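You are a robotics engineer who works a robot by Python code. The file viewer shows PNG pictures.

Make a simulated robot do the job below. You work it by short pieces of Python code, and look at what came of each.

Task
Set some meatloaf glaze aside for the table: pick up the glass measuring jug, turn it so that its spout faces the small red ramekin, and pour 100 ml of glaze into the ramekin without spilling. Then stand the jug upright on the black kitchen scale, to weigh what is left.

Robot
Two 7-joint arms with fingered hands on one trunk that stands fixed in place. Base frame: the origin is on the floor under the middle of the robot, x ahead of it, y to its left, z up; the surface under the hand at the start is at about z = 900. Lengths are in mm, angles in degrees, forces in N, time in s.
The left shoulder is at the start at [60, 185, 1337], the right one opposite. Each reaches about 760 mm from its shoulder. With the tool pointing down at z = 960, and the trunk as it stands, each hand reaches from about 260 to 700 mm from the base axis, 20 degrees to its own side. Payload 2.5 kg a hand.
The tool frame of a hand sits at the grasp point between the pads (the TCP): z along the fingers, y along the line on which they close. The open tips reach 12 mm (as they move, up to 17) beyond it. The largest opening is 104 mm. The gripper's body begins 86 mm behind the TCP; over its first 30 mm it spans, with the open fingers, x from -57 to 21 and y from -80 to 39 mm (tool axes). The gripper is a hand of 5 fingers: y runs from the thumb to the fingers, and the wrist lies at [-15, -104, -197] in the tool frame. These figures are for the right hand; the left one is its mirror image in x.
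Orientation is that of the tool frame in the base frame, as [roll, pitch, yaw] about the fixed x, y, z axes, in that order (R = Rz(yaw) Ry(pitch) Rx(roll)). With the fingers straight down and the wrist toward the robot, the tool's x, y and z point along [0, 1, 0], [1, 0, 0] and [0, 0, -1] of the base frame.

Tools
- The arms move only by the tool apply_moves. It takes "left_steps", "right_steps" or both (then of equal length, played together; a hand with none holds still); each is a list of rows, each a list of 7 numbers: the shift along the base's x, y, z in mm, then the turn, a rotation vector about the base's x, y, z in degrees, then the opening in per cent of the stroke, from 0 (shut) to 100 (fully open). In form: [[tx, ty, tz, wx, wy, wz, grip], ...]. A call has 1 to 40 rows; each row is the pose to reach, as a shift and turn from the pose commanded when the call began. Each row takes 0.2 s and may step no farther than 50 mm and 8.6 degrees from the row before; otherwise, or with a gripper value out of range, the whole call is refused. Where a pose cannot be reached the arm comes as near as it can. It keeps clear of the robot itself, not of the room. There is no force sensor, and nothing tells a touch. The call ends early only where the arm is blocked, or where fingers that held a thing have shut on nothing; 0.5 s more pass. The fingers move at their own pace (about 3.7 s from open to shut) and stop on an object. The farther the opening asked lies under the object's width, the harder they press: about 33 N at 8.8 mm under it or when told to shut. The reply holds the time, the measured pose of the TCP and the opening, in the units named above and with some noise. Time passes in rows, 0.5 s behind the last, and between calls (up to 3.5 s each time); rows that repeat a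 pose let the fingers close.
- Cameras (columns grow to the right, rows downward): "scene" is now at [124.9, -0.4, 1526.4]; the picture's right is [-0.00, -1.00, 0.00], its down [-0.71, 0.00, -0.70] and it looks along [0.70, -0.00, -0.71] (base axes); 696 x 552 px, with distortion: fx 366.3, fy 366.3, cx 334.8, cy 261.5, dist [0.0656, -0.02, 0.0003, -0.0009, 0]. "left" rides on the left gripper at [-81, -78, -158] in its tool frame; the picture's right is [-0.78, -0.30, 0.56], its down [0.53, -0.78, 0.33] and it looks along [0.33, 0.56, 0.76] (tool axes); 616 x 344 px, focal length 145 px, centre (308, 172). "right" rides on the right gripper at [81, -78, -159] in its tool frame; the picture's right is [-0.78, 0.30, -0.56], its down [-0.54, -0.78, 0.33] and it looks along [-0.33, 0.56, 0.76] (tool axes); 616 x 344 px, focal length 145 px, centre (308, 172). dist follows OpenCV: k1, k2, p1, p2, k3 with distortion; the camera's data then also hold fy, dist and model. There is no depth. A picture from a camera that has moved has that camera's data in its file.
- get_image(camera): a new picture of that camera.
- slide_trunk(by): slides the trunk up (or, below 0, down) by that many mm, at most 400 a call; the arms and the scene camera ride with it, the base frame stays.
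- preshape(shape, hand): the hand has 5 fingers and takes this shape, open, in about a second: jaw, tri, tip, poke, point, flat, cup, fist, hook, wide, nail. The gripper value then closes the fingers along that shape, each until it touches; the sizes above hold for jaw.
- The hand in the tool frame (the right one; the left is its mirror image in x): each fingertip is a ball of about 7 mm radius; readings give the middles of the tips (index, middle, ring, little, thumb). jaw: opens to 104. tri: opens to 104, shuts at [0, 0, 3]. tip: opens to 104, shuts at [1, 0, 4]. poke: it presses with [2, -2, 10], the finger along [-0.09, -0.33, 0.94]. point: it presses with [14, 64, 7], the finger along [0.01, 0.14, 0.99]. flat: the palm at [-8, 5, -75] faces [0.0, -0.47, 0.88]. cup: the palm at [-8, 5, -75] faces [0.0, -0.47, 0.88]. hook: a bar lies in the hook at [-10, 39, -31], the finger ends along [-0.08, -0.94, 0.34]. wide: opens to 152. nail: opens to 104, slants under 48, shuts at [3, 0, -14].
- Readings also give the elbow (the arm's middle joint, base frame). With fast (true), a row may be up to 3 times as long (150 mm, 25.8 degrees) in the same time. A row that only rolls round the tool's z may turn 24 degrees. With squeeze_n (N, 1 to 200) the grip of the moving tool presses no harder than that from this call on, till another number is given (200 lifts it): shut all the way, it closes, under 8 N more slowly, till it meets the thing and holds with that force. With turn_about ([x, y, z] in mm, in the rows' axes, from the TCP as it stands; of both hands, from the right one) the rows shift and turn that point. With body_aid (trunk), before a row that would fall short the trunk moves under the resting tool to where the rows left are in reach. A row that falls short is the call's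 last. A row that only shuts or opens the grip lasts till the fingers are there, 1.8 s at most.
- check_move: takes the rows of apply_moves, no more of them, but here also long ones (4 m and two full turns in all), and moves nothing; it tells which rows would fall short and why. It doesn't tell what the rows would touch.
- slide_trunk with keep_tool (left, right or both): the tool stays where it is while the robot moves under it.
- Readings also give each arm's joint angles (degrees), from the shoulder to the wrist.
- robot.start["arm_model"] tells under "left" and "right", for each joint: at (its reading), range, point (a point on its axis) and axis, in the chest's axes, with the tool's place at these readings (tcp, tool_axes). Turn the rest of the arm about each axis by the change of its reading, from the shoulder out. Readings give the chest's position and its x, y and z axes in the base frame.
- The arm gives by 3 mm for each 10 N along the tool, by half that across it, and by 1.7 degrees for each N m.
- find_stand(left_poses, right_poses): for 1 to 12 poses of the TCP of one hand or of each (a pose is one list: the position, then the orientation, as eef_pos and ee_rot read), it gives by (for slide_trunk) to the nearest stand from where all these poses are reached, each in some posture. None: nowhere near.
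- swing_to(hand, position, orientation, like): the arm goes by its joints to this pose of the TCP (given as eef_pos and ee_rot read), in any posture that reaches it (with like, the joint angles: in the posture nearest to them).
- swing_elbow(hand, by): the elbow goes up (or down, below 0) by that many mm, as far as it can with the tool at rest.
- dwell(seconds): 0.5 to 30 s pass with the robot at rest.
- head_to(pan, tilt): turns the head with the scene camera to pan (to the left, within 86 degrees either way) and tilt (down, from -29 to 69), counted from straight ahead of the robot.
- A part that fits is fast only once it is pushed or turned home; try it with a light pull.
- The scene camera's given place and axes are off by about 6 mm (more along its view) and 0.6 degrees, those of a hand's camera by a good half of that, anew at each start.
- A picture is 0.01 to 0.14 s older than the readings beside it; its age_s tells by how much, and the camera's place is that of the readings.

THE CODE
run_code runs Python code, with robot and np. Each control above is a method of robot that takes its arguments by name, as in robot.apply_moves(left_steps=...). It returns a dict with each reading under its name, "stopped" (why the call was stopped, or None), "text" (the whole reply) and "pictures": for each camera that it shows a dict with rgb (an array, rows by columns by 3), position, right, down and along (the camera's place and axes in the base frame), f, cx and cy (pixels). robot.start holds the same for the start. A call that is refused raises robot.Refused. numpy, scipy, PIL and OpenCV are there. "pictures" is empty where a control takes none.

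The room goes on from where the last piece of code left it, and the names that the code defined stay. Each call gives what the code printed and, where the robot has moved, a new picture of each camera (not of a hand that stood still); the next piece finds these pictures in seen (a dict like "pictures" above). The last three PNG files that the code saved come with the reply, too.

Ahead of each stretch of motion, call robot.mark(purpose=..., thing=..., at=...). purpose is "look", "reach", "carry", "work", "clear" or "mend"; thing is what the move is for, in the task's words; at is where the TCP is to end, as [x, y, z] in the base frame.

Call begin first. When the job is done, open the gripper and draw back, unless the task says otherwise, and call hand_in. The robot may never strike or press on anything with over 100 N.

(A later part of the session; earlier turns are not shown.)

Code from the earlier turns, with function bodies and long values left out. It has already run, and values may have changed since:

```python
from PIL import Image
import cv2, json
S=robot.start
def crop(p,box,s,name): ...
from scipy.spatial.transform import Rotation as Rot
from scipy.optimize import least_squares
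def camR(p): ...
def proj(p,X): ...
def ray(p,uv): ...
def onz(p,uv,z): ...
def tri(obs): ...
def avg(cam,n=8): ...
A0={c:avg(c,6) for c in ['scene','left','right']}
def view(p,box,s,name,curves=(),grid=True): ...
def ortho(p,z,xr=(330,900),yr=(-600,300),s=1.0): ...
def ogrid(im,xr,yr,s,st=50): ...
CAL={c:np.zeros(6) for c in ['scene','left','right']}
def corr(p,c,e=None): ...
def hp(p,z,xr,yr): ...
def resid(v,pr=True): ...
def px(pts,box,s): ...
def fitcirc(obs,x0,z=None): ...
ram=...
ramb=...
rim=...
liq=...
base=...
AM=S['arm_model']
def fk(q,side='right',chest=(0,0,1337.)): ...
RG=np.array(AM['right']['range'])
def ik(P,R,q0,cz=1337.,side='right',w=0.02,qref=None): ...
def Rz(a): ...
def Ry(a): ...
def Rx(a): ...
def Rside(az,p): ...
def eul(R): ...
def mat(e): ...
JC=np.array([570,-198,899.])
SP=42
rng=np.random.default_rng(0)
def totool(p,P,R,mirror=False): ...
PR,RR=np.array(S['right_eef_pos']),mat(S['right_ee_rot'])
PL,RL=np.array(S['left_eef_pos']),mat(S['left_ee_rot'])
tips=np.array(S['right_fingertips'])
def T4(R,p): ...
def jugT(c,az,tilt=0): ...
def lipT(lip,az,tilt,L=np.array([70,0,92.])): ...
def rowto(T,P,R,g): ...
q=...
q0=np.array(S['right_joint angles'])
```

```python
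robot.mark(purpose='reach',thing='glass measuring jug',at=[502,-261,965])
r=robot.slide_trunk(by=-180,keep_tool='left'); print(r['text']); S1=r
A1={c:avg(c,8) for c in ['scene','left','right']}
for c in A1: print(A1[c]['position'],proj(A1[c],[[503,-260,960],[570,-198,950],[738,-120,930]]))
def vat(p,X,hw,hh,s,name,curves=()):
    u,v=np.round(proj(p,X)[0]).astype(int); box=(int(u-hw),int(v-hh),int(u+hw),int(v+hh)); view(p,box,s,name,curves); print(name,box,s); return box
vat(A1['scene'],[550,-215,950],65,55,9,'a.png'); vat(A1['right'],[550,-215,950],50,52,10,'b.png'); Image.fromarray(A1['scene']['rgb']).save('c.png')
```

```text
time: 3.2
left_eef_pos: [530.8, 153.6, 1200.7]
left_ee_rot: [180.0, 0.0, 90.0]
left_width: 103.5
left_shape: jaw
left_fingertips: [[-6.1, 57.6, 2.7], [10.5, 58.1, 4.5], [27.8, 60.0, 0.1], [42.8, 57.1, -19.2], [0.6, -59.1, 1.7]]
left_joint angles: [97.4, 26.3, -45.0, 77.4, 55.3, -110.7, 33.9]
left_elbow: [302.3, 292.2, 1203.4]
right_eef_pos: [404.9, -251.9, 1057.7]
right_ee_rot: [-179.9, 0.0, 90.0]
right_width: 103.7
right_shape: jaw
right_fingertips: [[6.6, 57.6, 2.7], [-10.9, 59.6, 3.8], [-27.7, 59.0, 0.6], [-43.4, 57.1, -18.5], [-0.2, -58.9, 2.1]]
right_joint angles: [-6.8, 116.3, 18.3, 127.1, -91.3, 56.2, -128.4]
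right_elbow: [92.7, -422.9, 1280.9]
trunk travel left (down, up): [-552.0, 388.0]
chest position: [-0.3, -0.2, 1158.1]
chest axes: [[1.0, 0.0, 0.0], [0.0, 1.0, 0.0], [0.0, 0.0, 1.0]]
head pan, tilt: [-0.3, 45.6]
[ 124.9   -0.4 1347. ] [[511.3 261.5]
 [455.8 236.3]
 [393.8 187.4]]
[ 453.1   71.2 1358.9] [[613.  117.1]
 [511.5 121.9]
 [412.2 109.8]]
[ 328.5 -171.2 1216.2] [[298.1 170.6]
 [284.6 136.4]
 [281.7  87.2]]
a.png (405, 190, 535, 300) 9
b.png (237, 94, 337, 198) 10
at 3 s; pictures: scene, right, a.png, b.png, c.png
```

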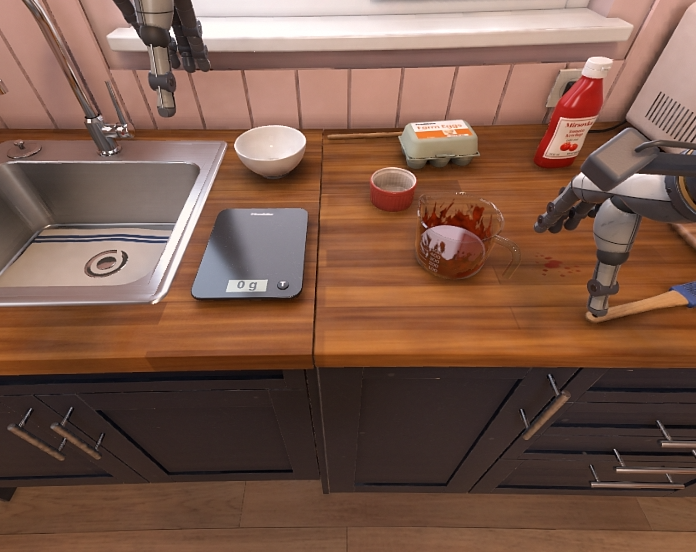

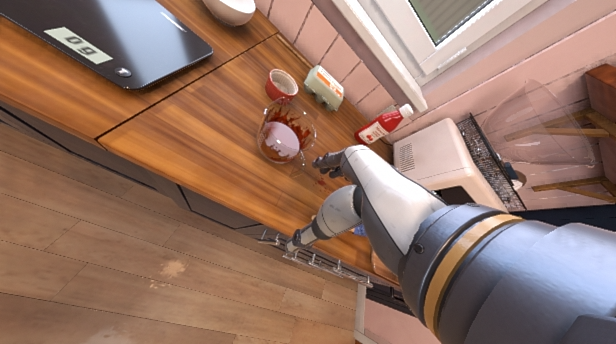

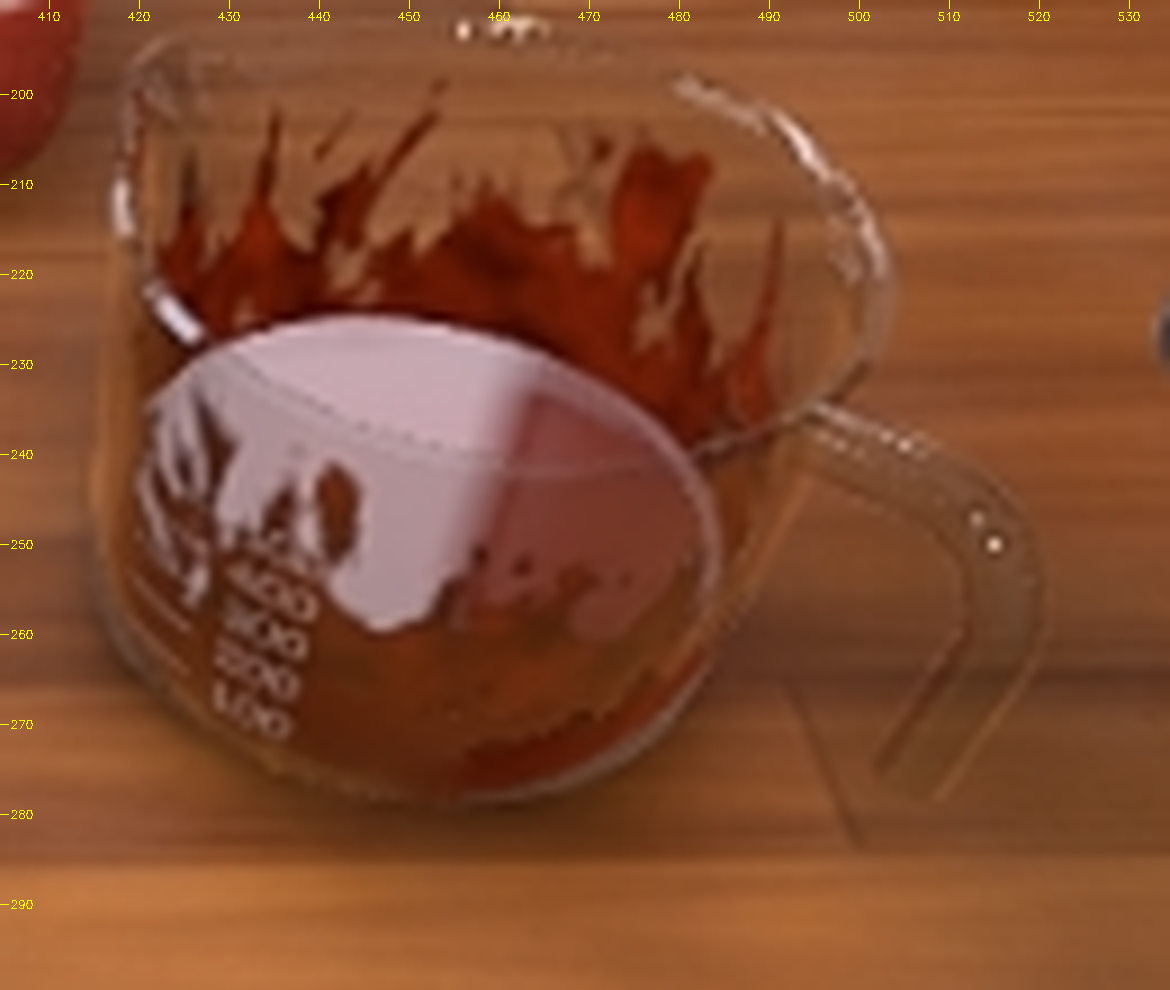

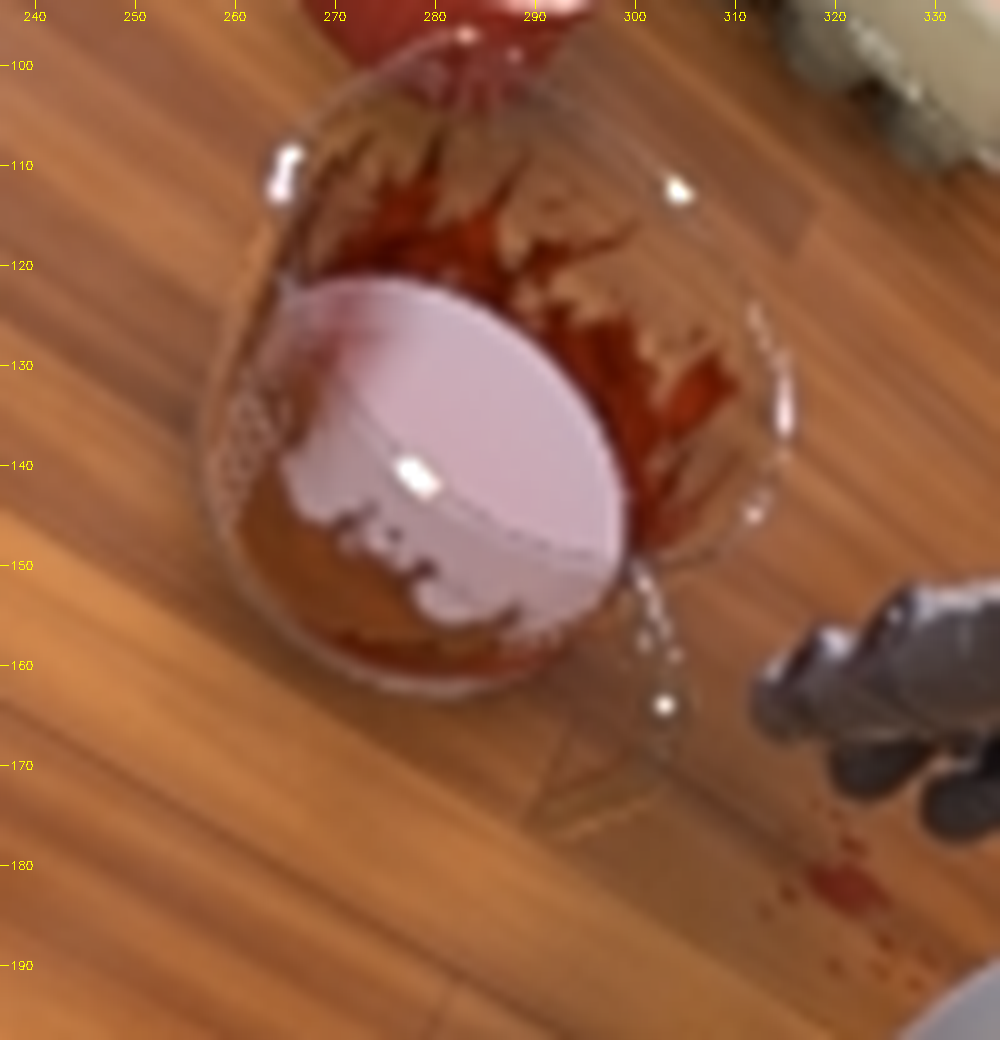

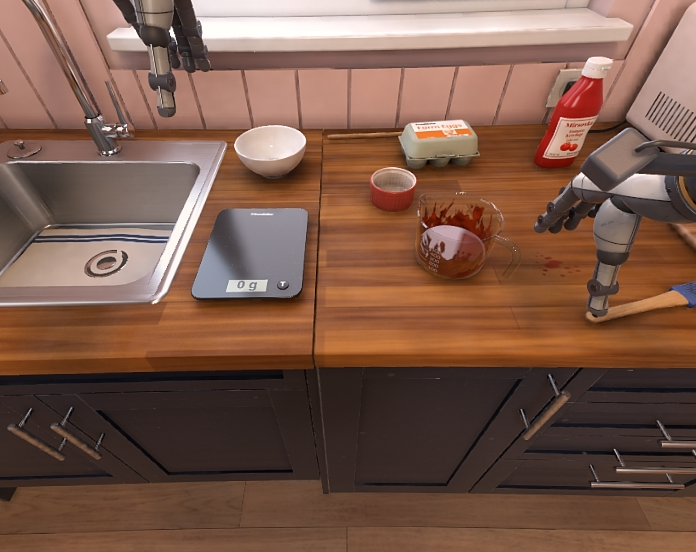

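```python
VIEWS=[('scene',A0['scene']),('left',A0['left']),('right',A0['right']),('scene',A1['scene']),('left',A1['left']),('right',A1['right'])]
CI={'scene':0,'left':1,'right':2}
patches=[((400,505),(-250,40),[0,1,2,4,5]),((500,690),(-120,35),[0,1,2,4,5]),((690,900),(-50,45),[0,1,2,4,5]),((400,470),(40,200),[0,1,2,4,5]),((735,805),(-50,200),[0,1,2,4]),((790,835),(-370,-200),[0,1,2,4,5]),((480,700),(-460,-345),[0,2])]
tipobs=[(2,0,(228,222)),(2,1,(272,250)),(2,2,(317,283))]
def getv(v,i): 
    c,p=VIEWS[i]; return corr(p,c,v[6*CI[c]:6*CI[c]+6]+v[19+6*i:25+6*i])
def resid(v):
    ps=[getv(v,i) for i in range(len(VIEWS))]; z=900+v[18]; out=[]
    for xr,yr,w in patches:
        a=hp(ps[3],z,xr,yr)
        for k in w:
            b=hp(ps[k],z,xr,yr); out.append(((a/a.std()-b/b.std())[2:-2:2,2:-2:2]).ravel()*0.25)
    crr=corr(totool(A0['right'],PR,RR),'right',v[12:18])
    for _,k,uv in tipobs: out.append((proj(crr,tips[k])[0]-px(uv,(270,120),5))/0.8)
    css=totool(ps[0],PR,RR)
    for k,uv in [(0,(99,537)),(1,(172,537)),(2,(250,523))]: out.append((proj(css,tips[k])[0]-px(uv,(520,120),5))/2.0)
    sig=np.array([3,3,5,.35,.35,.35]+[1.8,1.8,3,.2,.2,.2]*2+[2]+sum([[.3,.3,.3,.03,.03,.03] if c=='scene' else [.6,.6,.6,.08,.08,.08] for c,_ in VIEWS],[]))
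    out.append(v/sig); return np.concatenate(out)
N=19+6*len(VIEWS); v=np.zeros(N); h=np.array([.5,.5,.5,.05,.05,.05]*3+[.5]+[.5,.5,.5,.05,.05,.05]*len(VIEWS))
import time; t0=time.time()
for it in range(6):
    r0=resid(v); J=np.array([(resid(v+np.eye(N)[i]*h[i])-r0)/h[i] for i in range(N)]).T
    v=v-np.linalg.lstsq(J,r0,rcond=None)[0]
    print(it,(r0**2).sum(),time.time()-t0)
    if time.time()-t0>45: break
np.set_printoptions(precision=2)
print(v[:18].reshape(3,6),v[18],v[19:].reshape(-1,6)); print(np.sqrt(np.diag(np.linalg.inv(J.T@J)))[:19]); print(resid(v)[-N-12:-N])
for c,i in CI.items(): CAL[c]=v[6*i:6*i+6]
ZT=900+v[18]; VV=[getv(v,i) for i in range(6)]; vcal=v.copy()
```

```text
0 1659.8891263910139 1.4953231811523438
1 990.1570143669082 2.9645609855651855
2 894.9860961933564 4.469145774841309
3 878.3255402027834 5.978338241577148
4 875.7263116032414 7.458194732666016
5 874.8492058459531 8.939737558364868
[[ 4.76  4.86  4.28  0.55 -0.28  0.46]
 [-0.58  1.69  2.15  0.17  0.42 -0.17]
 [-3.2   1.59 -4.43  0.02  0.36  0.27]] -0.5350916651629635 [[-0.23  0.42 -0.13  0.   -0.02 -0.  ]
 [-0.22 -0.08  0.18  0.04  0.02 -0.02]
 [ 0.35  0.83 -0.71  0.    0.07  0.  ]
 [ 0.28 -0.38  0.15  0.    0.02  0.01]
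 [ 0.16  0.27 -0.1  -0.01  0.04 -0.01]
 [ 0.32  0.24  0.4  -0.07  0.07  0.05]]
[0.63 0.52 0.62 0.03 0.05 0.04 0.71 0.91 0.79 0.09 0.06 0.1  0.74 0.55 0.83 0.07 0.1  0.08 0.62]
[-0.66 -0.24 -1.41 -0.58 -1.64 -2.39 -0.81 -0.08 -1.04 -0.38 -0.79  0.01]
at 3 s; pictures: none, as the robot has not moved
```

```python
def reb(obs): return [(VV[i],uv) for i,(p,uv) in enumerate(obs)]
bs,br=(405,190),(237,94)
rim2=reb(rim)+[(VV[3],px([(463,30),(520,27),(690,88),(790,128),(865,225),(880,290),(860,375),(720,448),(550,472),(400,442),(280,392),(178,318)],bs,9)),(VV[5],px([(678,191),(757,315),(785,410),(754,514),(700,560),(560,550),(418,476),(350,400),(283,185)],br,10))]
print('rim',fitcirc(rim2,[570,-190,60,1000]))
liq2=[(VV[0],liq[0][1][:-1]),(VV[1],liq[1][1]),(VV[2],liq[2][1][:-1]),(VV[3],px([(150,405),(200,355),(270,325),(370,314),(470,330),(570,365),(660,425),(715,510),(720,570)],bs,9)),(VV[5],px([(295,292),(370,273),(450,287),(530,335),(595,420),(627,520),(610,595)],br,10))]
print('liq',fitcirc(liq2,[570,-190,50,940]))
base2=reb(base)+[(VV[3],px([(105,620),(160,705),(280,770),(450,797),(570,780),(660,722)],bs,9)),(VV[5],px([(215,530),(260,615),(340,672),(440,692),(520,675)],br,10))]
print('base',fitcirc(base2,[570,-190,50,905]))
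print('ram rim',fitcirc(reb(ram),[740,-120,42,950]),'base',fitcirc(reb(ramb),[740,-120,42],ZT+2))
tip=tri([(VV[0],px((845,878),(390,255),10)),(VV[1],px((1000,478),(450,60),7)),(VV[3],px((905,785),bs,9)),(VV[5],px((550,825),br,10))]); print('tip',tip)
root=tri([(VV[0],px((765,560),(390,255),10)),(VV[1],px((990,325),(450,60),7)),(VV[3],px((818,408),bs,9)),(VV[5],px((640,570),br,10))]); print('root',root)
sp=tri([(VV[0],px((185,155),(390,255),10)),(VV[1],px((100,345),(450,60),7)),(VV[3],px((150,55),bs,9)),(VV[5],px((466,35),br,10))]); print('spout',sp)
c=fitcirc(rim2,[570,-190,60,1000])[0][:2]
for n,X in [('tip',tip[0]),('root',root[0]),('sp',sp[0])]:
    d=X[:2]-c; print(n,np.linalg.norm(d),np.degrees(np.arctan2(d[1],d[0]))%180)
def planeview(p,O,U,V,ur,vr,s,enh=True):
    us=np.arange(ur[0],ur[1],1/s); vs=np.arange(vr[1],vr[0],-1/s); Vv,Uu=np.meshgrid(vs,us,indexing='ij')
    P=np.array(O)+Uu.reshape(-1,1)*np.array(U)+Vv.reshape(-1,1)*np.array(V)
    uv=proj(p,P).reshape(Uu.shape+(2,)).astype(np.float32); im=cv2.remap(p['rgb'],uv[...,0],uv[...,1],cv2.INTER_CUBIC)
    if enh:
        f=im.astype(float); lo,hi=np.percentile(f,[8,96],axis=(0,1)); im=np.clip((f-lo)/(hi-lo)*230+10,0,255).astype(np.uint8)
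    im=np.ascontiguousarray(im)
    for u in range(int(np.ceil(ur[0]/10)*10),int(ur[1]),10):
        cv2.putText(im,str(u),(int((u-ur[0])*s)-8,10),0,.35,(255,255,0),1)
        for w in range(int(np.ceil(vr[0]/10)*10),int(vr[1]),10): cv2.drawMarker(im,(int((u-ur[0])*s),int((vr[1]-w)*s)),(0,255,0),0,4,1)
    for w in range(int(np.ceil(vr[0]/10)*10),int(vr[1]),10): cv2.putText(im,str(w),(0,int((vr[1]-w)*s)+4),0,.35,(255,255,0),1)
    return im
az=np.degrees(np.arctan2(*(tip[0][:2]-c)[::-1]))
U=Rz(az)[:,0]
Image.fromarray(np.hstack([planeview(VV[i],[c[0],c[1],ZT],U,[0,0,1],(40,120),(0,110),5) for i in [0,3,1]])).save('a.png')
```

```text
rim (array([ 572.3, -196.4,   61.4,  991.2]), np.float64(1.77))
liq (array([ 572.7, -197.1,   53.8,  927.7]), np.float64(1.34))
base (array([ 573.5, -197.1,   54.3,  903.5]), np.float64(1.42))
ram rim (array([ 740. , -119. ,   42.1,  950.2]), np.float64(0.97)) base (array([ 743.4, -120.2,   42. ]), np.float64(0.91))
tip (array([ 502.5 , -262.46,  925.22]), [array([ 1.1, -0.3]), array([-1.4,  1.8]), array([0.3, 0.2]), array([ 0.3, -0.7])])
root (array([ 523.17, -235.46,  993.28]), [array([0.2, 0.1]), array([-1.6,  0.9]), array([ 1.2, -0.8]), array([-0.3, -0.1])])
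spout (array([ 623.55, -147.69,  993.15]), [array([-0.2,  0.1]), array([-0.9,  1.4]), array([ 0.8, -1.2]), array([0.4, 0.3])])
tip 96.10388241729609 43.42633202834415
root 62.763320761144875 38.48329303898649
sp 70.70122310566722 43.54447902079331
at 3 s; pictures: a.png
```

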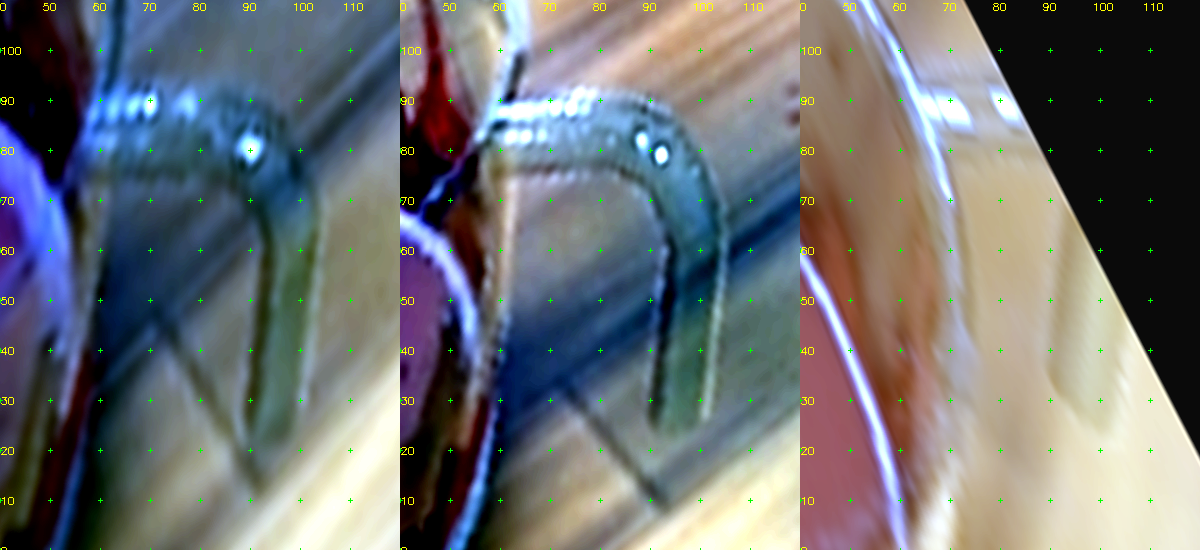

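```python
_corr=corr
def corr(p,c,e=None):
    q=_corr(p,c,e)
    if c!='scene' and not p.get('fixed'): q['cx']=p['cx']-.5; q['cy']=p['cy']-.5; q['fixed']=True
    return q
def idx(obs): return [([i for i in range(6) if VV[i] is p][0],uv) for p,uv in obs]
CIR=[(idx(rim2),1.0),(idx(liq2),0.8),(idx(reb(ram)),0.7),(idx(base2),1.5)]
PTS=[[(0,px((845,878),(390,255),10)),(1,px((1000,478),(450,60),7)),(3,px((905,785),bs,9)),(5,px((550,825),br,10))],
[(0,px((185,155),(390,255),10)),(1,px((100,345),(450,60),7)),(3,px((150,55),bs,9)),(5,px((466,35),br,10))],
[(0,px((591,241),(390,255),10)),(1,px((430,206),(450,60),7)),(3,px((602,150),bs,9)),(5,px((697,337),br,10))]]
def resid2(w):
    v=w[:N]; out=[resid(v)]; ps=[getv(v,i) for i in range(6)]; k=N
    for obs,sg in CIR:
        c=w[k:k+4];k+=4
        for i,uv in obs: out.append((np.linalg.norm(onz(ps[i],uv,c[3])[:,:2]-c[:2],axis=1)-c[2])/sg)
    for obs in PTS:
        X=w[k:k+3];k+=3
        for i,uv in obs: out.append((proj(ps[i],X)[0]-uv)/0.6)
    out.append((w[N:N+2]-w[N+4:N+6])/.3); out.append((w[N:N+2]-w[N+12:N+14])/.3)
    return np.concatenate(out)
w=np.r_[vcal,572,-197,61,991,572,-197,53,928,740,-119,42,949,572,-197,55,903,502,-262,925,623,-148,993,610,-230,975]
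hh=np.r_[h,np.full(25,.3)]
for it in range(8):
    r0=resid2(w); J=np.array([(resid2(w+np.eye(len(w))[i]*hh[i])-resid2(w-np.eye(len(w))[i]*hh[i]))/2/hh[i] for i in range(len(w))]).T
    w=w-np.linalg.lstsq(J,r0,rcond=None)[0]
print((r0**2).sum(),(resid(w[:N])**2).sum()); v=w[:N]
print(v[:18].reshape(3,6),v[18],v[19:].reshape(-1,6)); print(w[N:N+16].reshape(4,4),w[N+16:].reshape(-1,3)); print(resid(v)[-N-12:-N]); print(r0[-28:-4]*.6)
for c,i in CI.items(): CAL[c]=v[6*i:6*i+6]
ZT=900+v[18]; VW=[getv(v,i) for i in range(6)]; wcal=w.copy()
c=w[N:N+2]
for X in w[N+16:].reshape(-1,3): d=X[:2]-c; print(np.linalg.norm(d),np.degrees(np.arctan2(d[1],d[0]))%180)
az=np.degrees(np.arctan2(*(w[N+16:N+18]-c)[::-1])); U=Rz(az)[:,0]
Image.fromarray(np.hstack([planeview(VW[i],[c[0],c[1],ZT],U,[0,0,1],(40,120),(0,110),5) for i in [0,3,1]])).save('a.png')
```

```text
1013.0266374734232 833.385687150983
[[ 5.89 -0.59  3.39 -0.03 -0.36  0.45]
 [ 1.15  0.18  4.51  0.05  0.32  0.01]
 [-2.    0.32 -1.68 -0.07 -0.06  0.12]] -2.408420180364272 [[-0.19 -0.07  0.11  0.02 -0.02 -0.01]
 [ 0.13 -0.11  0.4   0.03 -0.    0.03]
 [ 0.53  0.47 -0.61 -0.    0.05  0.01]
 [ 0.25  0.06 -0.1  -0.02  0.02  0.02]
 [ 0.    0.13 -0.22 -0.02  0.05 -0.03]
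 [ 0.27  0.39  0.42 -0.07  0.02  0.01]]
[[ 572.63 -196.83   61.04  988.93]
 [ 572.56 -197.2    53.51  925.38]
 [ 738.61 -118.72   41.81  947.67]
 [ 572.67 -196.83   55.18  903.86]] [[ 503.21 -263.34  922.45]
 [ 622.74 -147.76  991.31]
 [ 618.26 -231.42  970.3 ]]
[-0.78 -0.23 -1.38 -0.49 -1.47 -2.2  -1.    0.62 -1.22  0.31 -0.96  0.72]
[ 0.57 -0.48  0.1   0.34 -0.31  0.54  0.26 -0.68 -0.32  0.43 -0.29  0.69  0.7  -0.74  0.17  0.16  0.02  0.2  -0.02  0.02 -0.05 -0.01  0.24 -0.12]
96.14093877463668 43.77085535196804
70.13696269727228 44.4012759377642
57.25869560813492 142.83866695534812
at 3 s; pictures: a.png
```

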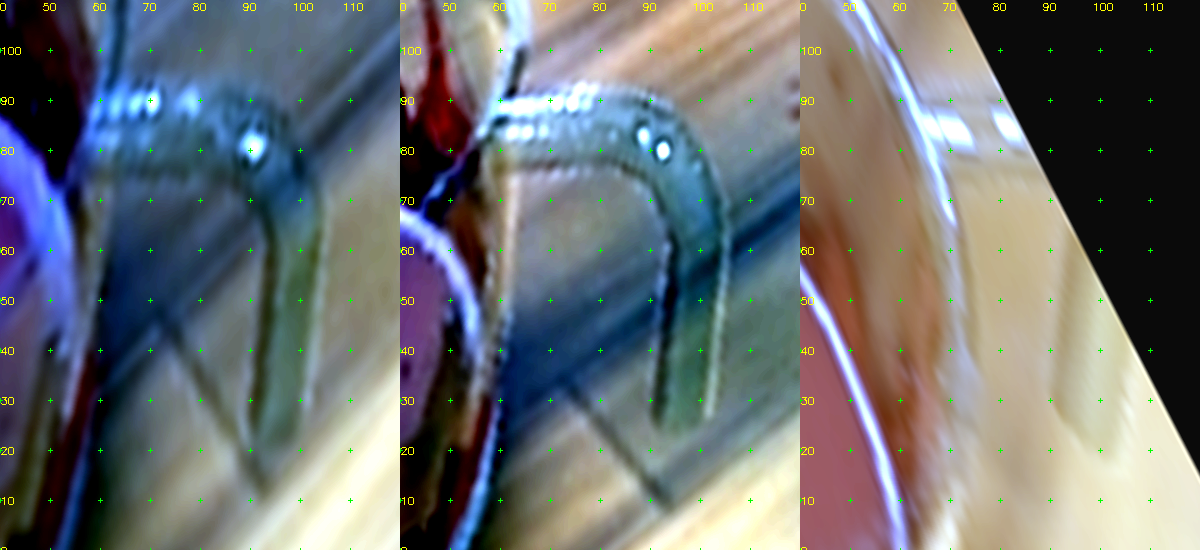

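```python
JC=np.array([572.6,-197,898.]); SP=43.9
RG_=Ry(-6)@Rside(-75,5)      # tool x leans outward at the top like the handle's bar
bar=np.array([-99,0,63.])
G=T4(RG_,bar-RG_@[0,0,1.0])
Tg=jugT(JC,SP)@G
Tsw=Tg@T4(np.eye(3),[0,0,-75]); Tsw[2,3]+=85
q1,e=ik(Tsw[:3,3],Tsw[:3,:3],[20,8,-45,110,100,104,-40],1158,w=0.004)
print(Tg,Tsw[:3,3],q1,e,fk(q1,chest=(0,0,1158))[2][[3,5]])
q2,e=ik(Tg[:3,3],Tg[:3,:3],q1,1158); print(q2,e,fk(q2,chest=(0,0,1158))[2][[3,5]],fk(q2)[3][5])
q0=np.array(S1['right_joint angles'])
for s in np.linspace(0,1,11):
    p,r,pts,_=fk(q0*(1-s)+q1*s,chest=(0,0,1158)); print(round(s,1),p,pts[3],pts[5],r[:,2])
```

```text
[[  -0.     -0.51    0.86  500.41]
 [  -0.12   -0.85   -0.51 -265.14]
 [   0.99   -0.1    -0.06  961.06]
 [   0.      0.      0.      1.  ]] [ 436.02 -226.95 1050.54] [ 13.13  -7.87 -28.74 115.62  89.56  99.37 -37.91] 0.004673943202142006 [[ 137.5  -138.47  902.79]
 [ 320.24  -35.74 1057.92]]
[ 15.19  -3.07 -20.14  93.61  98.83  90.83 -16.34] 0.006212736055720805 [[ 148.64 -163.67  903.06]
 [ 384.63  -73.93  968.43]] [ 0.26  0.22 -0.94]
0.0 [ 405.08 -252.16 1057.67] [  93.69 -424.27 1280.15] [ 300.51 -267.43 1254.77] [ 0.  0. -1.]
0.1 [ 356.37 -207.55 1029.44] [  85.18 -445.99 1225.49] [ 301.92 -300.94 1225.23] [-0.24  0.49 -0.84]
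0.2 [ 313.93 -152.1  1042.26] [  80.22 -454.84 1167.02] [ 303.69 -321.94 1187.4 ] [-0.37  0.84 -0.41]
0.3 [ 281.67 -112.74 1091.01] [  79.22 -450.37 1107.86] [ 306.66 -328.3  1145.11] [-0.4   0.91  0.15]
0.4 [ 261.97 -107.78 1157.05] [  82.17 -432.79 1051.17] [ 311.14 -319.08 1102.72] [-0.33  0.69  0.64]
0.5 [ 256.95 -140.73 1215.55] [  88.67 -402.97  999.97] [ 316.87 -294.61 1064.72] [-0.2   0.29  0.94]
0.6 [ 268.52 -199.5  1244.64] [  97.9  -362.39  957.  ] [ 322.98 -256.49 1035.35] [-0.   -0.16  0.99]
0.7 [ 297.21 -260.74 1233.13] [ 108.77 -313.06  924.49] [ 328.11 -207.52 1018.12] [ 0.23 -0.52  0.82]
0.8 [ 340.31 -297.74 1184.39] [ 119.95 -257.43  904.1 ] [ 330.56 -151.42 1015.54] [ 0.47 -0.71  0.53]
0.9 [ 390.55 -289.3  1115.29] [ 130.   -198.26  896.79] [ 328.51  -92.58 1028.87] [ 0.69 -0.69  0.21]
1.0 [ 436.02 -226.95 1050.54] [ 137.5  -138.47  902.79] [ 320.24  -35.74 1057.92] [ 0.86 -0.51 -0.06]
at 3 s; pictures: none, as the robot has not moved
```

```python
Tsw[:3,3]=[448,-256,1048]
q1,e=ik(Tsw[:3,3],Tsw[:3,:3],[20,8,-45,110,100,104,-40],1158,w=0.004); print(q1)
robot.mark(purpose='reach',thing='glass measuring jug',at=[float(x) for x in Tg[:3,3]])
try:
    r=robot.swing_to(hand='right',position=[float(x) for x in Tsw[:3,3]],orientation=[float(x) for x in eul(Tsw[:3,:3])],like=[float(x) for x in q1]); print(r['text']); S2=r
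except robot.Refused as ex: print('refused',ex)
```

```text
[ 13.86  -4.56 -24.02 116.02  94.59  96.62 -37.58]
time: 10.0
left_eef_pos: [530.7, 151.7, 1200.0]
left_ee_rot: [180.0, 0.0, 90.0]
left_width: 103.5
left_shape: jaw
left_fingertips: [[-6.1, 57.6, 2.7], [10.5, 58.1, 4.5], [27.8, 60.0, 0.1], [42.8, 57.1, -19.2], [0.6, -59.1, 1.7]]
left_joint angles: [97.4, 26.4, -45.0, 77.5, 55.3, -110.6, 33.9]
left_elbow: [304.2, 289.7, 1202.9]
right_eef_pos: [448.7, -255.8, 1048.0]
right_ee_rot: [-118.4, -83.3, -92.3]
right_width: 103.7
right_shape: jaw
right_fingertips: [[6.6, 57.6, 2.7], [-10.9, 59.6, 3.8], [-27.7, 59.0, 0.6], [-43.4, 57.1, -18.5], [-0.2, -58.9, 2.1]]
right_joint angles: [118.4, 7.4, -146.8, 116.2, -105.8, 113.6, 78.1]
right_elbow: [306.1, -209.6, 1270.6]
trunk travel left (down, up): [-552.0, 388.0]
chest position: [0.0, 0.4, 1155.9]
chest axes: [[1.0, 0.0, 0.0], [0.0, 1.0, -0.0001], [0.0, 0.0001, 1.0]]
head pan, tilt: [-0.3, 45.6]
at 10 s; pictures: scene, right
```

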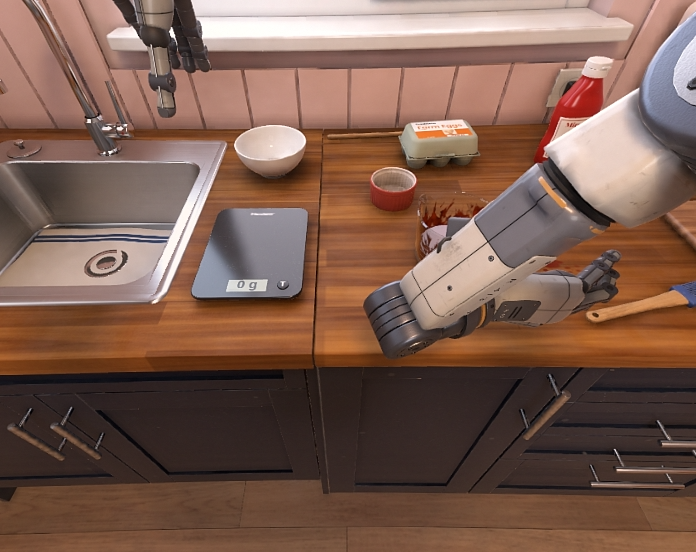

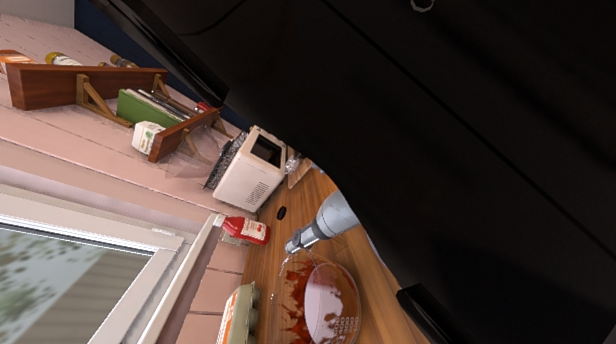

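```python
def cur(r): return T4(mat(r['right_ee_rot']),np.array(r['right_eef_pos']))
Tc=cur(S2)
for azp in [90,65]:
    seq=[Tg@T4(np.eye(3),[0,0,-35]),Tg,jugT(JC+[0,0,40],SP)@G,lipT([738,-160,1015],azp,15)@G,lipT([738,-138,975],azp,45)@G,lipT([738,-138,970],azp,70)@G,jugT([640,-100,975],100)@G,jugT([605,133,915],110)@G]
    print(robot.check_move(right_steps=[rowto(T,Tc[:3,3],Tc[:3,:3],25) for T in seq])['text'].split('\n')[0])
def ikj2(T,j2,q0,cz=1156):
    def f(q):
        p,r,_,_=fk(q,'right',(0,0,cz)); return np.r_[p-T[:3,3],np.degrees(Rot.from_matrix(r@T[:3,:3].T).as_rotvec())*4,q[1]-j2]
    s=least_squares(f,q0); return s.x,np.linalg.norm(s.fun)
np.set_printoptions(precision=1)
for nm,T in [('grasp',Tg),('sw',Tsw),('sw+15',T4(Rz(15)@Tg[:3,:3],[450,-265,1040])),('sw+25',T4(Rz(25)@Tg[:3,:3],[450,-265,1040]))]:
    for j2 in [5,15,25,35]:
        q,e=ikj2(T,j2,[15,10,-35,105,110,100,-25]); print(nm,q,round(e,1),fk(q,chest=(0,0,1156))[2][[3,5]].ravel())
```

```text
right hand would fall short: row 4, 5, 6, 7, 8 (row 4: joint 3, 5 at its end (1 is at the shoulder); short by 80.0 mm and 16.0 degrees; another posture of the arm reaches the last pose; with body_aid the robot looks for a place from which the rows are in reach)
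right hand would fall short: row 7, 8 (row 7: joint 3, 5 at its end (1 is at the shoulder); short by 23.0 mm and 20.0 degrees; another posture of the arm reaches the last pose; with body_aid the robot looks for a place from which the rows are in reach)
grasp [ 19.    5.  -28.8  93.9 107.3  99.9 -14.7] 0.0 [ 164.3 -198.9  906.5  384.6  -73.9  968.4]
grasp [ 26.2  15.  -42.   93.9 120.3 111.5  -9.4] 0.0 [ 189.8 -241.9  925.3  384.6  -73.9  968.4]
grasp [ 39.9  25.  -62.7  93.9 141.4 124.3   3.1] 0.0 [ 228.7 -283.   968.2  384.6  -73.9  968.4]
grasp [ 60.   29.8 -90.   94.5 172.7 131.7  25.4] 5.4 [ 271.4 -301.8 1033.7  383.4  -75.4  968.9]
sw [ 19.1   5.  -31.2 116.2 101.5 107.8 -36.4] 0.0 [ 164.6 -198.2  906.6  332.2  -64.8 1055.4]
sw [ 26.5  15.  -40.7 116.2 110.6 120.1 -32.6] 0.0 [ 191.3 -242.3  926.3  332.2  -64.8 1055.4]
sw [ 38.1  25.  -54.5 116.2 125.  133.6 -23.7] 0.0 [ 224.2 -284.3  965.   332.2  -64.8 1055.4]
sw [ 69.7  34.1 -90.  116.3 176.8 149.   18.6] 0.9 [ 280.2 -319.9 1074.6  332.1  -65.1 1055.4]
sw+15 [  5.1   5.  -21.5 129.1 110.3  86.5 -40.1] 0.0 [ 102.4 -201.2  889.1  288.7 -110.3 1047.4]
sw+15 [  9.8  15.  -28.  129.1 115.4  96.9 -35.6] 0.0 [ 122.  -245.8  899.5  288.7 -110.3 1047.4]
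sw+15 [ 16.4  25.  -36.4 129.1 122.  107.6 -29.7] 0.0 [ 146.1 -288.3  921.   288.7 -110.3 1047.4]
sw+15 [ 27.   35.  -48.8 129.1 131.7 118.8 -20.5] 0.0 [ 176.  -327.5  957.2  288.7 -110.3 1047.4]
sw+25 [ -2.1   5.  -14.3 136.1 120.7  73.8 -45.2] 0.0 [  69.3 -203.6  886.1  264.3 -140.6 1047.4]
sw+25 [  0.9  15.  -19.6 136.1 123.4  82.9 -39.4] 0.0 [  83.1 -248.4  893.8  264.3 -140.6 1047.4]
sw+25 [  5.4  25.  -26.  136.1 127.2  92.1 -32.9] 0.0 [ 101.2 -291.2  910.4  264.3 -140.6 1047.4]
sw+25 [ 12.1  35.  -34.6 136.1 132.4 101.2 -25.2] 0.0 [ 123.8 -330.6  936.8  264.3 -140.6 1047.4]
at 10 s; pictures: scene
```

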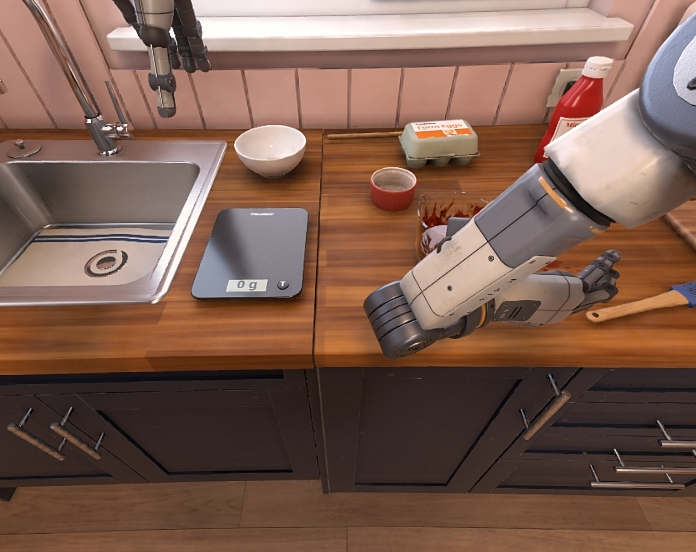

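```python
q0=np.array(S2['right_joint angles'])
Ts2=T4(Rz(15)@Tg[:3,:3],[460,-265,1045])
for seed in [[15,10,-35,105,110,100,-25],[15,10,-35,105,-70,-100,150]]:
    q1,e=ikj2(Ts2,20,seed); print(q1,e)
    for s in np.linspace(0,1,11):
        p,r,pts,_=fk(q0*(1-s)+q1*s,chest=(0,0,1156)); print(round(s,1),p,pts[3],pts[5],r[:,2],round(np.linalg.norm(p-Ts2[:3,3])))
```

```text
[ 15.4  20.  -31.9 127.4 119.9 102.5 -33.2] 1.50073950520121e-09
0.0 [ 448.2 -255.7 1046.8] [ 304.8 -208.9 1269.2] [ 331.7  -65.  1053.4] [ 0.9 -0.5 -0.1] 15
0.1 [ 352.3 -230.   955. ] [ 320.2 -211.7 1226. ] [ 301.9  -29.5 1040.3] [ 0.6 -0.6 -0.6] 145
0.2 [ 233.2 -186.8  921.9] [ 327.9 -215.1 1181.4] [ 275.8   -2.  1040.4] [ 0.  -0.5 -0.8] 270
0.3 [ 125.9 -138.6  956.7] [ 327.9 -219.2 1136.6] [ 257.4   16.5 1049.9] [-0.6 -0.3 -0.8] 368
0.4 [  64.8 -100.6 1045.1] [ 320.4 -223.9 1092.9] [ 248.8   25.2 1064.1] [-0.9 -0.1 -0.3] 428
0.5 [  69.2  -85.1 1152.8] [ 305.7 -229.5 1051.3] [ 249.7   23.8 1078.1] [-1.  -0.   0.3] 443
0.6 [ 135.9  -97.2 1239.1] [ 284.3 -235.8 1013.1] [ 258.5   12.7 1087.8] [-0.6 -0.   0.8] 413
0.7 [ 240.2 -133.1 1272.7] [ 256.6 -242.8  979.1] [ 271.7   -7.4 1090.4] [-0.1 -0.1  1. ] 343
0.8 [ 347.4 -181.9 1242. ] [ 223.5 -250.5  950.4] [ 285.3  -35.6 1084.7] [ 0.5 -0.2  0.8] 242
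0.9 [ 426.4 -229.8 1157.7] [ 185.8 -258.7  927.9] [ 295.4  -70.5 1071.3] [ 0.8 -0.3  0.4] 123
1.0 [ 460. -265. 1045.] [ 144.6 -267.4  912.4] [ 298.7 -110.3 1052.4] [ 1.  -0.3 -0.1] 0
[  15.4   20.   -31.8  127.4  -60.  -102.5  146.8] 1.3896404572305143e-09
0.0 [ 448.2 -255.7 1046.8] [ 304.8 -208.9 1269.2] [ 331.7  -65.  1053.4] [ 0.9 -0.5 -0.1] 15
0.1 [ 406.4 -174.8  906.2] [ 320.2 -211.7 1226. ] [ 301.9  -29.5 1040.3] [ 0.8 -0.3 -0.5] 174
0.2 [320.5 -54.4 827.6] [ 327.9 -215.1 1181.3] [ 275.8   -1.9 1040.4] [ 0.6 -0.  -0.8] 333
0.3 [229.2  76.3 836.2] [ 327.9 -219.2 1136.6] [ 257.5   16.5 1049.9] [ 0.3  0.3 -0.9] 462
0.4 [175.6 183.1 923.6] [ 320.4 -223.9 1092.9] [ 248.8   25.2 1064.1] [ 0.1  0.7 -0.7] 544
0.5 [ 186.7  236.8 1051.4] [ 305.7 -229.5 1051.3] [ 249.8   23.8 1078.1] [ 0.1  0.9 -0.4] 571
0.6 [ 260.4  221.5 1168. ] [ 284.2 -235.8 1013. ] [ 258.5   12.7 1087.8] [ 0.2  1.  -0.1] 540
0.7 [ 366.1  139.6 1230. ] [ 256.6 -242.8  979. ] [ 271.7   -7.4 1090.4] [0.5 0.9 0.2] 455
0.8 [ 458.2   10.4 1218.9] [ 223.5 -250.5  950.3] [ 285.3  -35.7 1084.7] [0.8 0.6 0.3] 326
0.9 [ 495.9 -135.4 1146.1] [ 185.8 -258.7  927.8] [ 295.4  -70.5 1071.3] [1.  0.2 0.2] 168
1.0 [ 460. -265. 1045.] [ 144.6 -267.4  912.4] [ 298.6 -110.3 1052.4] [ 1.  -0.3 -0.1] 0
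at 10 s; pictures: none, as the robot has not moved
```

```python
m=AM['right']; AP=np.array(m['point']); AX=np.array(m['axis']); AX/=np.linalg.norm(AX,axis=1)[:,None]; AT=np.array(m['at'])
TT=np.array(m['tool_axes']).T
def fkv(Q,cz=1156.):
    n=len(Q); R=np.tile(np.eye(3),(n,1,1)); t=np.zeros((n,3)); pts=[]
    for i in range(7):
        pts.append(R@AP[i]+t); a=AX[i]; K=np.array([[0,-a[2],a[1]],[a[2],0,-a[0]],[-a[1],a[0],0]]); th=np.radians(Q[:,i]-AT[i])[:,None,None]
        Ri=np.eye(3)+np.sin(th)*K+(1-np.cos(th))*(K@K)
        t=t+np.einsum('nij,nj->ni',R,AP[i]-Ri@AP[i]); R=R@Ri
    c=np.array([0,0,cz]); return R@np.array(m['tcp'])+t+c,R@TT,np.stack(pts,1)+c
HP=np.array([[0,-68,10],[6,70,10],[-50,65,-15],[-58,20,-80],[100,-78,-159],[-60,-70,-150]],float)
ss=np.linspace(0,1,15)[:,None]
def leg(qa,qb,verb=False):
    P,R,pts=fkv(qa*(1-ss)+qb*ss)
    L=np.linalg.norm(np.diff(P,axis=0),axis=1).sum()
    ang=np.degrees(np.arccos(np.clip((np.einsum('nij,nij->n',R[1:],R[:-1])-1)/2,-1,1))).sum()
    dev=np.linalg.norm(P-(P[0]*(1-ss)+P[-1]*ss),axis=1).max(); sink=min(P[0,2],P[-1,2])-P[:,2].min()
    H=(P[:,None,:]+np.einsum('nij,kj->nki',R,HP)).reshape(-1,3)
    pen=max(0,dev-160)+max(0,sink-30)+np.maximum(0,965-H[:,2]).max()+np.maximum(0,230-H[:,0]).max()+np.maximum(0,H[:,0]-740).max()+np.maximum(0,H[:,1]-20).max()+np.maximum(0,-620-H[:,1]).max()
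    dj=np.maximum(np.linalg.norm(H[:,:2]-[560,-210],axis=1)-85,H[:,2]-992); pen+=np.maximum(0,40-dj).max()
    pen+=np.maximum(0,1020-pts[:,5,2]).max()
    if verb:
        print('L',L,'ang',ang,'dev',dev,'sink',sink,'pen',pen)
        for k in range(0,15,2): print('  ',P[k],pts[k,3],pts[k,5],R[k][:,2],R[k][:,0])
    return L+2.5*ang+20*pen
from scipy.optimize import minimize
Ts2=T4(Rz(10)@Tg[:3,:3],[455,-262,1040]); res={}
t0=time.time()
for nm,seed in [('A',[15,10,-35,105,110,100,-25]),('B',[15,10,-35,105,-70,-100,150])]:
    qf,e=ikj2(Ts2,15,seed); best=None
    for k in range(5):
        x0=(q0+qf)/2+rng.normal(0,15,7); x0[5]=rng.normal(0,15); x0[1]+=30; x0[3]-=30
        s=minimize(lambda x:leg(q0,x)+leg(x,qf)+20*np.maximum(0,np.maximum(RG[:,0]+8-x,x-RG[:,1]+8)).sum(),x0,method='Nelder-Mead',options=dict(maxfev=2000,adaptive=True,initial_simplex=np.vstack([x0,x0+20*np.eye(7)])))
        if best is None or s.fun<best.fun: best=s
    res[nm]=(best.x,qf); print(nm,best.fun,best.x,qf,time.time()-t0); leg(q0,best.x,True); leg(best.x,qf,True)
```

```text
A 1904.0498384074 [109.7  31.  -94.5  14.5   4.4 107.   57.9] [ 15.8  15.  -32.4 123.7 113.4 104.4 -33.6] 4.62985897064209
L 415.1769314078168 ang 192.41580018043314 dev 156.98959753940838 sink 29.701547826750584 pen 0.0
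   [ 448.2 -255.7 1046.8] [ 304.8 -208.9 1269.2] [ 331.7  -65.  1053.4] [ 0.9 -0.5 -0.1] [-0.  -0.1  1. ]
   [ 440.5 -262.6 1034.6] [ 305.1 -222.6 1264.6] [ 393.8  -50.8 1089.5] [ 0.6 -0.7 -0.2] [-0.1 -0.3  0.9]
   [ 430.4 -246.2 1020.6] [ 304.7 -236.5 1259.9] [ 451.1  -57.7 1139.1] [ 0.4 -0.8 -0.5] [-0.2 -0.6  0.8]
   [ 429.  -208.  1018.5] [ 303.3 -250.5 1255.2] [ 498.8  -88.9 1194.5] [ 0.2 -0.6 -0.8] [-0.3 -0.8  0.6]
   [ 443.6 -161.1 1042.5] [ 301.  -264.5 1250.5] [ 532.4 -144.4 1247.1] [ 0.  -0.3 -1. ] [-0.5 -0.9  0.2]
   [ 473.4 -126.8 1099.5] [ 297.7 -278.7 1245.7] [ 548.1 -220.  1288.6] [ 0.1  0.2 -1. ] [-0.6 -0.7 -0.2]
   [ 509.2 -128.  1184.7] [ 293.4 -292.8 1240.8] [ 543.7 -308.3 1312.5] [ 0.2  0.6 -0.8] [-0.7 -0.4 -0.6]
   [ 534.4 -179.3 1281.4] [ 288.1 -306.9 1236. ] [ 518.7 -399.9 1314.7] [ 0.5  0.8 -0.4] [-0.6 -0.  -0.8]
L 479.5822762980189 ang 211.30045210019262 dev 159.99931161244416 sink 0.0 pen 0.0
   [ 534.4 -179.3 1281.4] [ 288.1 -306.9 1236. ] [ 518.7 -399.9 1314.7] [ 0.5  0.8 -0.4] [-0.6 -0.  -0.8]
   [ 501.1 -100.9 1267.2] [ 304.8 -297.2 1184.4] [ 562.5 -311.  1221.6] [ 0.2  1.  -0. ] [-0.6  0.1 -0.8]
   [ 463.9  -76.9 1273.7] [ 309.1 -287.7 1129.4] [ 562.  -224.7 1137.6] [-0.   0.9  0.5] [-0.6  0.3 -0.7]
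   [ 447.6 -102.3 1278.8] [ 300.4 -278.5 1073.8] [ 528.5 -152.  1076.3] [0.  0.5 0.8] [-0.7  0.6 -0.4]
   [ 455.1 -156.  1257.9] [ 278.9 -269.6 1020.9] [ 476.6 -100.9 1042.2] [0.3 0.1 1. ] [-0.8  0.6  0.2]
   [ 470.5 -211.5 1201.3] [ 245.1 -260.9  973.6] [ 419.   -75.4 1031.5] [ 0.6 -0.3  0.8] [-0.6  0.5  0.6]
   [ 474.1 -249.  1120.6] [ 200.7 -252.6  934.8] [ 362.5  -74.7 1035.9] [ 0.8 -0.4  0.4] [-0.3  0.2  0.9]
   [ 455. -262. 1040.] [ 147.9 -244.5  906.9] [ 307.8  -93.8 1047.4] [ 0.9 -0.4 -0.1] [ 0.  -0.1  1. ]
B 2614.5633119478052 [101.4  20.8 -22.4  29.3 -95.2  86.3 -22. ] [  15.8   15.   -32.4  123.7  -66.6 -104.4  146.4] 9.246825933456421
L 524.2681702276194 ang 137.40851160400715 dev 159.99999959698832 sink 7.42444423715483 pen 12.542217851198743
   [ 448.2 -255.7 1046.8] [ 304.8 -208.9 1269.2] [ 331.7  -65.  1053.4] [ 0.9 -0.5 -0.1] [-0.  -0.1  1. ]
   [ 489.9 -183.  1039.4] [ 307.4 -213.3 1262.4] [ 369.6   -9.2 1112.4] [ 0.9 -0.4 -0.3] [ 0.1 -0.4  0.9]
   [ 525.8 -114.9 1061.5] [ 309.1 -219.2 1256.5] [ 402.4   16.2 1194.2] [ 0.9 -0.2 -0.5] [ 0.2 -0.7  0.7]
   [ 557.4  -64.7 1109.1] [ 310.  -226.9 1251.2] [ 431.7    1.8 1281.8] [ 0.8  0.  -0.5] [ 0.3 -0.8  0.5]
   [ 585.7  -42.5 1172.4] [ 310.2 -236.3 1245.8] [ 458.4  -52.1 1355.9] [ 0.8  0.3 -0.5] [ 0.5 -0.9  0.2]
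   [ 611.6  -52.5 1237.6] [ 309.7 -247.5 1239.9] [ 482.1 -135.2 1400.2] [ 0.8  0.5 -0.3] [ 0.6 -0.8 -0.1]
   [ 634.7  -91.1 1290.9] [ 308.5 -260.  1232.9] [ 502.2 -230.5 1405. ] [ 0.7  0.7 -0. ] [ 0.6 -0.7 -0.3]
   [ 654.3 -148.1 1321.6] [ 306.5 -273.6 1224.6] [ 517.8 -318.3 1370.8] [0.7 0.7 0.2] [ 0.7 -0.6 -0.4]
L 481.31741870371934 ang 255.446414484088 dev 178.79980253861268 sink 0.0 pen 18.79980253861268
   [ 654.3 -148.1 1321.6] [ 306.5 -273.6 1224.6] [ 517.8 -318.3 1370.8] [0.7 0.7 0.2] [ 0.7 -0.6 -0.4]
   [ 709.4 -139.7 1319.8] [ 316.8 -269.5 1170.5] [ 533.4 -277.7 1315.6] [0.9 0.3 0.4] [ 0.5 -0.5 -0.7]
   [ 724.9 -134.3 1310.9] [ 315.3 -265.4 1115.3] [ 533.4 -235.4 1255.2] [ 0.9 -0.   0.4] [ 0.4 -0.1 -0.9]
   [ 710.  -136.4 1289.5] [ 301.9 -261.2 1061.3] [ 516.  -194.3 1194.5] [ 0.9 -0.2  0.3] [ 0.3  0.5 -0.8]
   [ 673.4 -151.6 1253.8] [ 277.2 -257.1 1011.3] [ 481.5 -157.2 1138.9] [ 1.  -0.2  0.1] [ 0.3  0.9 -0.4]
   [ 620.5 -182.4 1201.2] [ 242.1 -252.9  967.5] [ 432.4 -126.8 1093.7] [ 1.  -0.2  0. ] [0.2 0.9 0.3]
   [ 550.3 -224.  1128.8] [ 198.3 -248.7  932.2] [ 372.8 -105.2 1062.5] [ 1.  -0.2 -0. ] [0.1 0.5 0.9]
   [ 455. -262. 1040.] [ 147.8 -244.5  906.9] [ 307.7  -93.9 1047.4] [ 0.9 -0.4 -0.1] [ 0.  -0.1  1. ]
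at 10 s; pictures: none, as the robot has not moved
```

```python
qm,qf=res['A']
s=minimize(lambda x:leg(q0,x)+leg(x,qf)+20*max(0,30-x[3])+20*max(0,x[5]-103),qm,method='Nelder-Mead',options=dict(maxfev=3000,adaptive=True,initial_simplex=np.vstack([qm,qm+10*np.eye(7)])))
qm=s.x; print(s.fun,qm); leg(q0,qm,True); leg(qm,qf,True)
if s.fun<2200:
    p,R_,_,_=fk(qm,chest=(0,0,1156))
    robot.mark(purpose='mend',thing='arm posture for the glass measuring jug',at=[float(x) for x in Ts2[:3,3]])
    try:
        r=robot.swing_to(hand='right',position=[float(x) for x in p],orientation=[float(x) for x in eul(R_)],like=[float(x) for x in qm]); print(r['text']); S3=r
    except robot.Refused as ex: print('refused',ex)
```

```text
1966.1370476784855 [115.   27.8 -94.7  30.    6.3 103.   67.6]
L 451.9423311451336 ang 182.04787688339573 dev 159.99996822588594 sink 27.85229559609388 pen 0.0
   [ 448.2 -255.7 1046.8] [ 304.8 -208.9 1269.2] [ 331.7  -65.  1053.4] [ 0.9 -0.5 -0.1] [-0.  -0.1  1. ]
   [ 436.2 -258.5 1034.7] [ 304.  -220.5 1267.9] [ 384.4  -48.  1089.6] [ 0.7 -0.7 -0.2] [-0.1 -0.3  0.9]
   [ 422.  -237.1 1021.7] [ 302.5 -232.3 1266.7] [ 433.1  -46.6 1138.3] [ 0.4 -0.8 -0.5] [-0.1 -0.6  0.8]
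   [ 414.6 -192.5 1021.2] [ 300.5 -244.2 1265.3] [ 474.8  -63.8 1194. ] [ 0.2 -0.6 -0.7] [-0.3 -0.8  0.6]
   [ 420.1 -135.6 1047. ] [ 297.8 -256.3 1264. ] [ 506.6 -100.7 1250.3] [ 0.1 -0.3 -0.9] [-0.4 -0.9  0.3]
   [ 438.4  -85.7 1107.3] [ 294.5 -268.6 1262.5] [ 526.5 -155.8 1300.6] [ 0.   0.1 -1. ] [-0.6 -0.8 -0.1]
   [ 463.4  -64.5 1199.8] [ 290.4 -280.9 1260.9] [ 533.  -225.2 1338.9] [ 0.1  0.5 -0.8] [-0.7 -0.6 -0.5]
   [ 483.9  -89.7 1310.3] [ 285.7 -293.3 1259.2] [ 525.7 -303.5 1360.6] [ 0.2  0.9 -0.5] [-0.7 -0.2 -0.7]
L 512.8217830044554 ang 218.5011480027763 dev 160.00000088018336 sink 0.0 pen 8.801833644156432e-07
   [ 483.9  -89.7 1310.3] [ 285.7 -293.3 1259.2] [ 525.7 -303.5 1360.6] [ 0.2  0.9 -0.5] [-0.7 -0.2 -0.7]
   [ 440.1  -37.3 1297.3] [ 306.8 -285.3 1204.4] [ 553.9 -226.9 1263.8] [-0.1  1.  -0.1] [-0.6 -0.1 -0.8]
   [ 407.5  -36.2 1306.4] [ 314.2 -277.7 1145.5] [ 544.1 -159.1 1178.8] [-0.3  0.9  0.4] [-0.7  0.1 -0.7]
   [ 405.1  -77.2 1311.7] [ 307.1 -270.4 1085.6] [ 508.2 -107.  1115.5] [-0.2  0.5  0.8] [-0.8  0.4 -0.4]
   [ 428.8 -139.9 1287.6] [ 285.6 -263.4 1028.6] [ 459.3  -74.7 1075.8] [0.2 0.1 1. ] [-0.9  0.5  0.1]
   [ 458.1 -200.9 1224.6] [ 250.7 -256.8  977.7] [ 407.4  -63.5 1055.6] [ 0.5 -0.2  0.8] [-0.7  0.4  0.6]
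   [ 470.7 -243.7 1134.1] [ 203.9 -250.5  936.2] [ 356.9  -71.4 1048.1] [ 0.8 -0.4  0.4] [-0.4  0.1  0.9]
   [ 455. -262. 1040.] [ 147.9 -244.5  906.9] [ 307.8  -93.8 1047.4] [ 0.9 -0.4 -0.1] [ 0.  -0.1  1. ]
time: 13.0
left_eef_pos: [530.8, 151.8, 1199.7]
left_ee_rot: [180.0, 0.0, 90.0]
left_width: 103.5
left_shape: jaw
left_fingertips: [[-6.1, 57.6, 2.7], [10.5, 58.1, 4.5], [27.8, 60.0, 0.1], [42.8, 57.1, -19.2], [0.6, -59.1, 1.7]]
left_joint angles: [97.3, 26.4, -45.0, 77.5, 55.3, -110.6, 33.9]
left_elbow: [304.2, 289.7, 1202.9]
right_eef_pos: [482.9, -90.4, 1311.2]
right_ee_rot: [132.4, 44.3, -161.1]
right_width: 103.8
right_shape: jaw
right_fingertips: [[6.6, 57.6, 2.7], [-10.9, 59.6, 3.8], [-27.7, 59.0, 0.6], [-43.4, 57.1, -18.5], [-0.2, -58.9, 2.1]]
right_joint angles: [112.8, 27.7, -86.9, 29.8, -0.1, 103.3, 69.6]
right_elbow: [287.1, -291.3, 1255.8]
trunk travel left (down, up): [-552.0, 388.0]
chest position: [0.0, 0.3, 1156.1]
chest axes: [[1.0, 0.0, 0.0], [0.0, 1.0, 0.0], [0.0, 0.0, 1.0]]
head pan, tilt: [-0.3, 45.6]
at 13 s; pictures: scene, right
```

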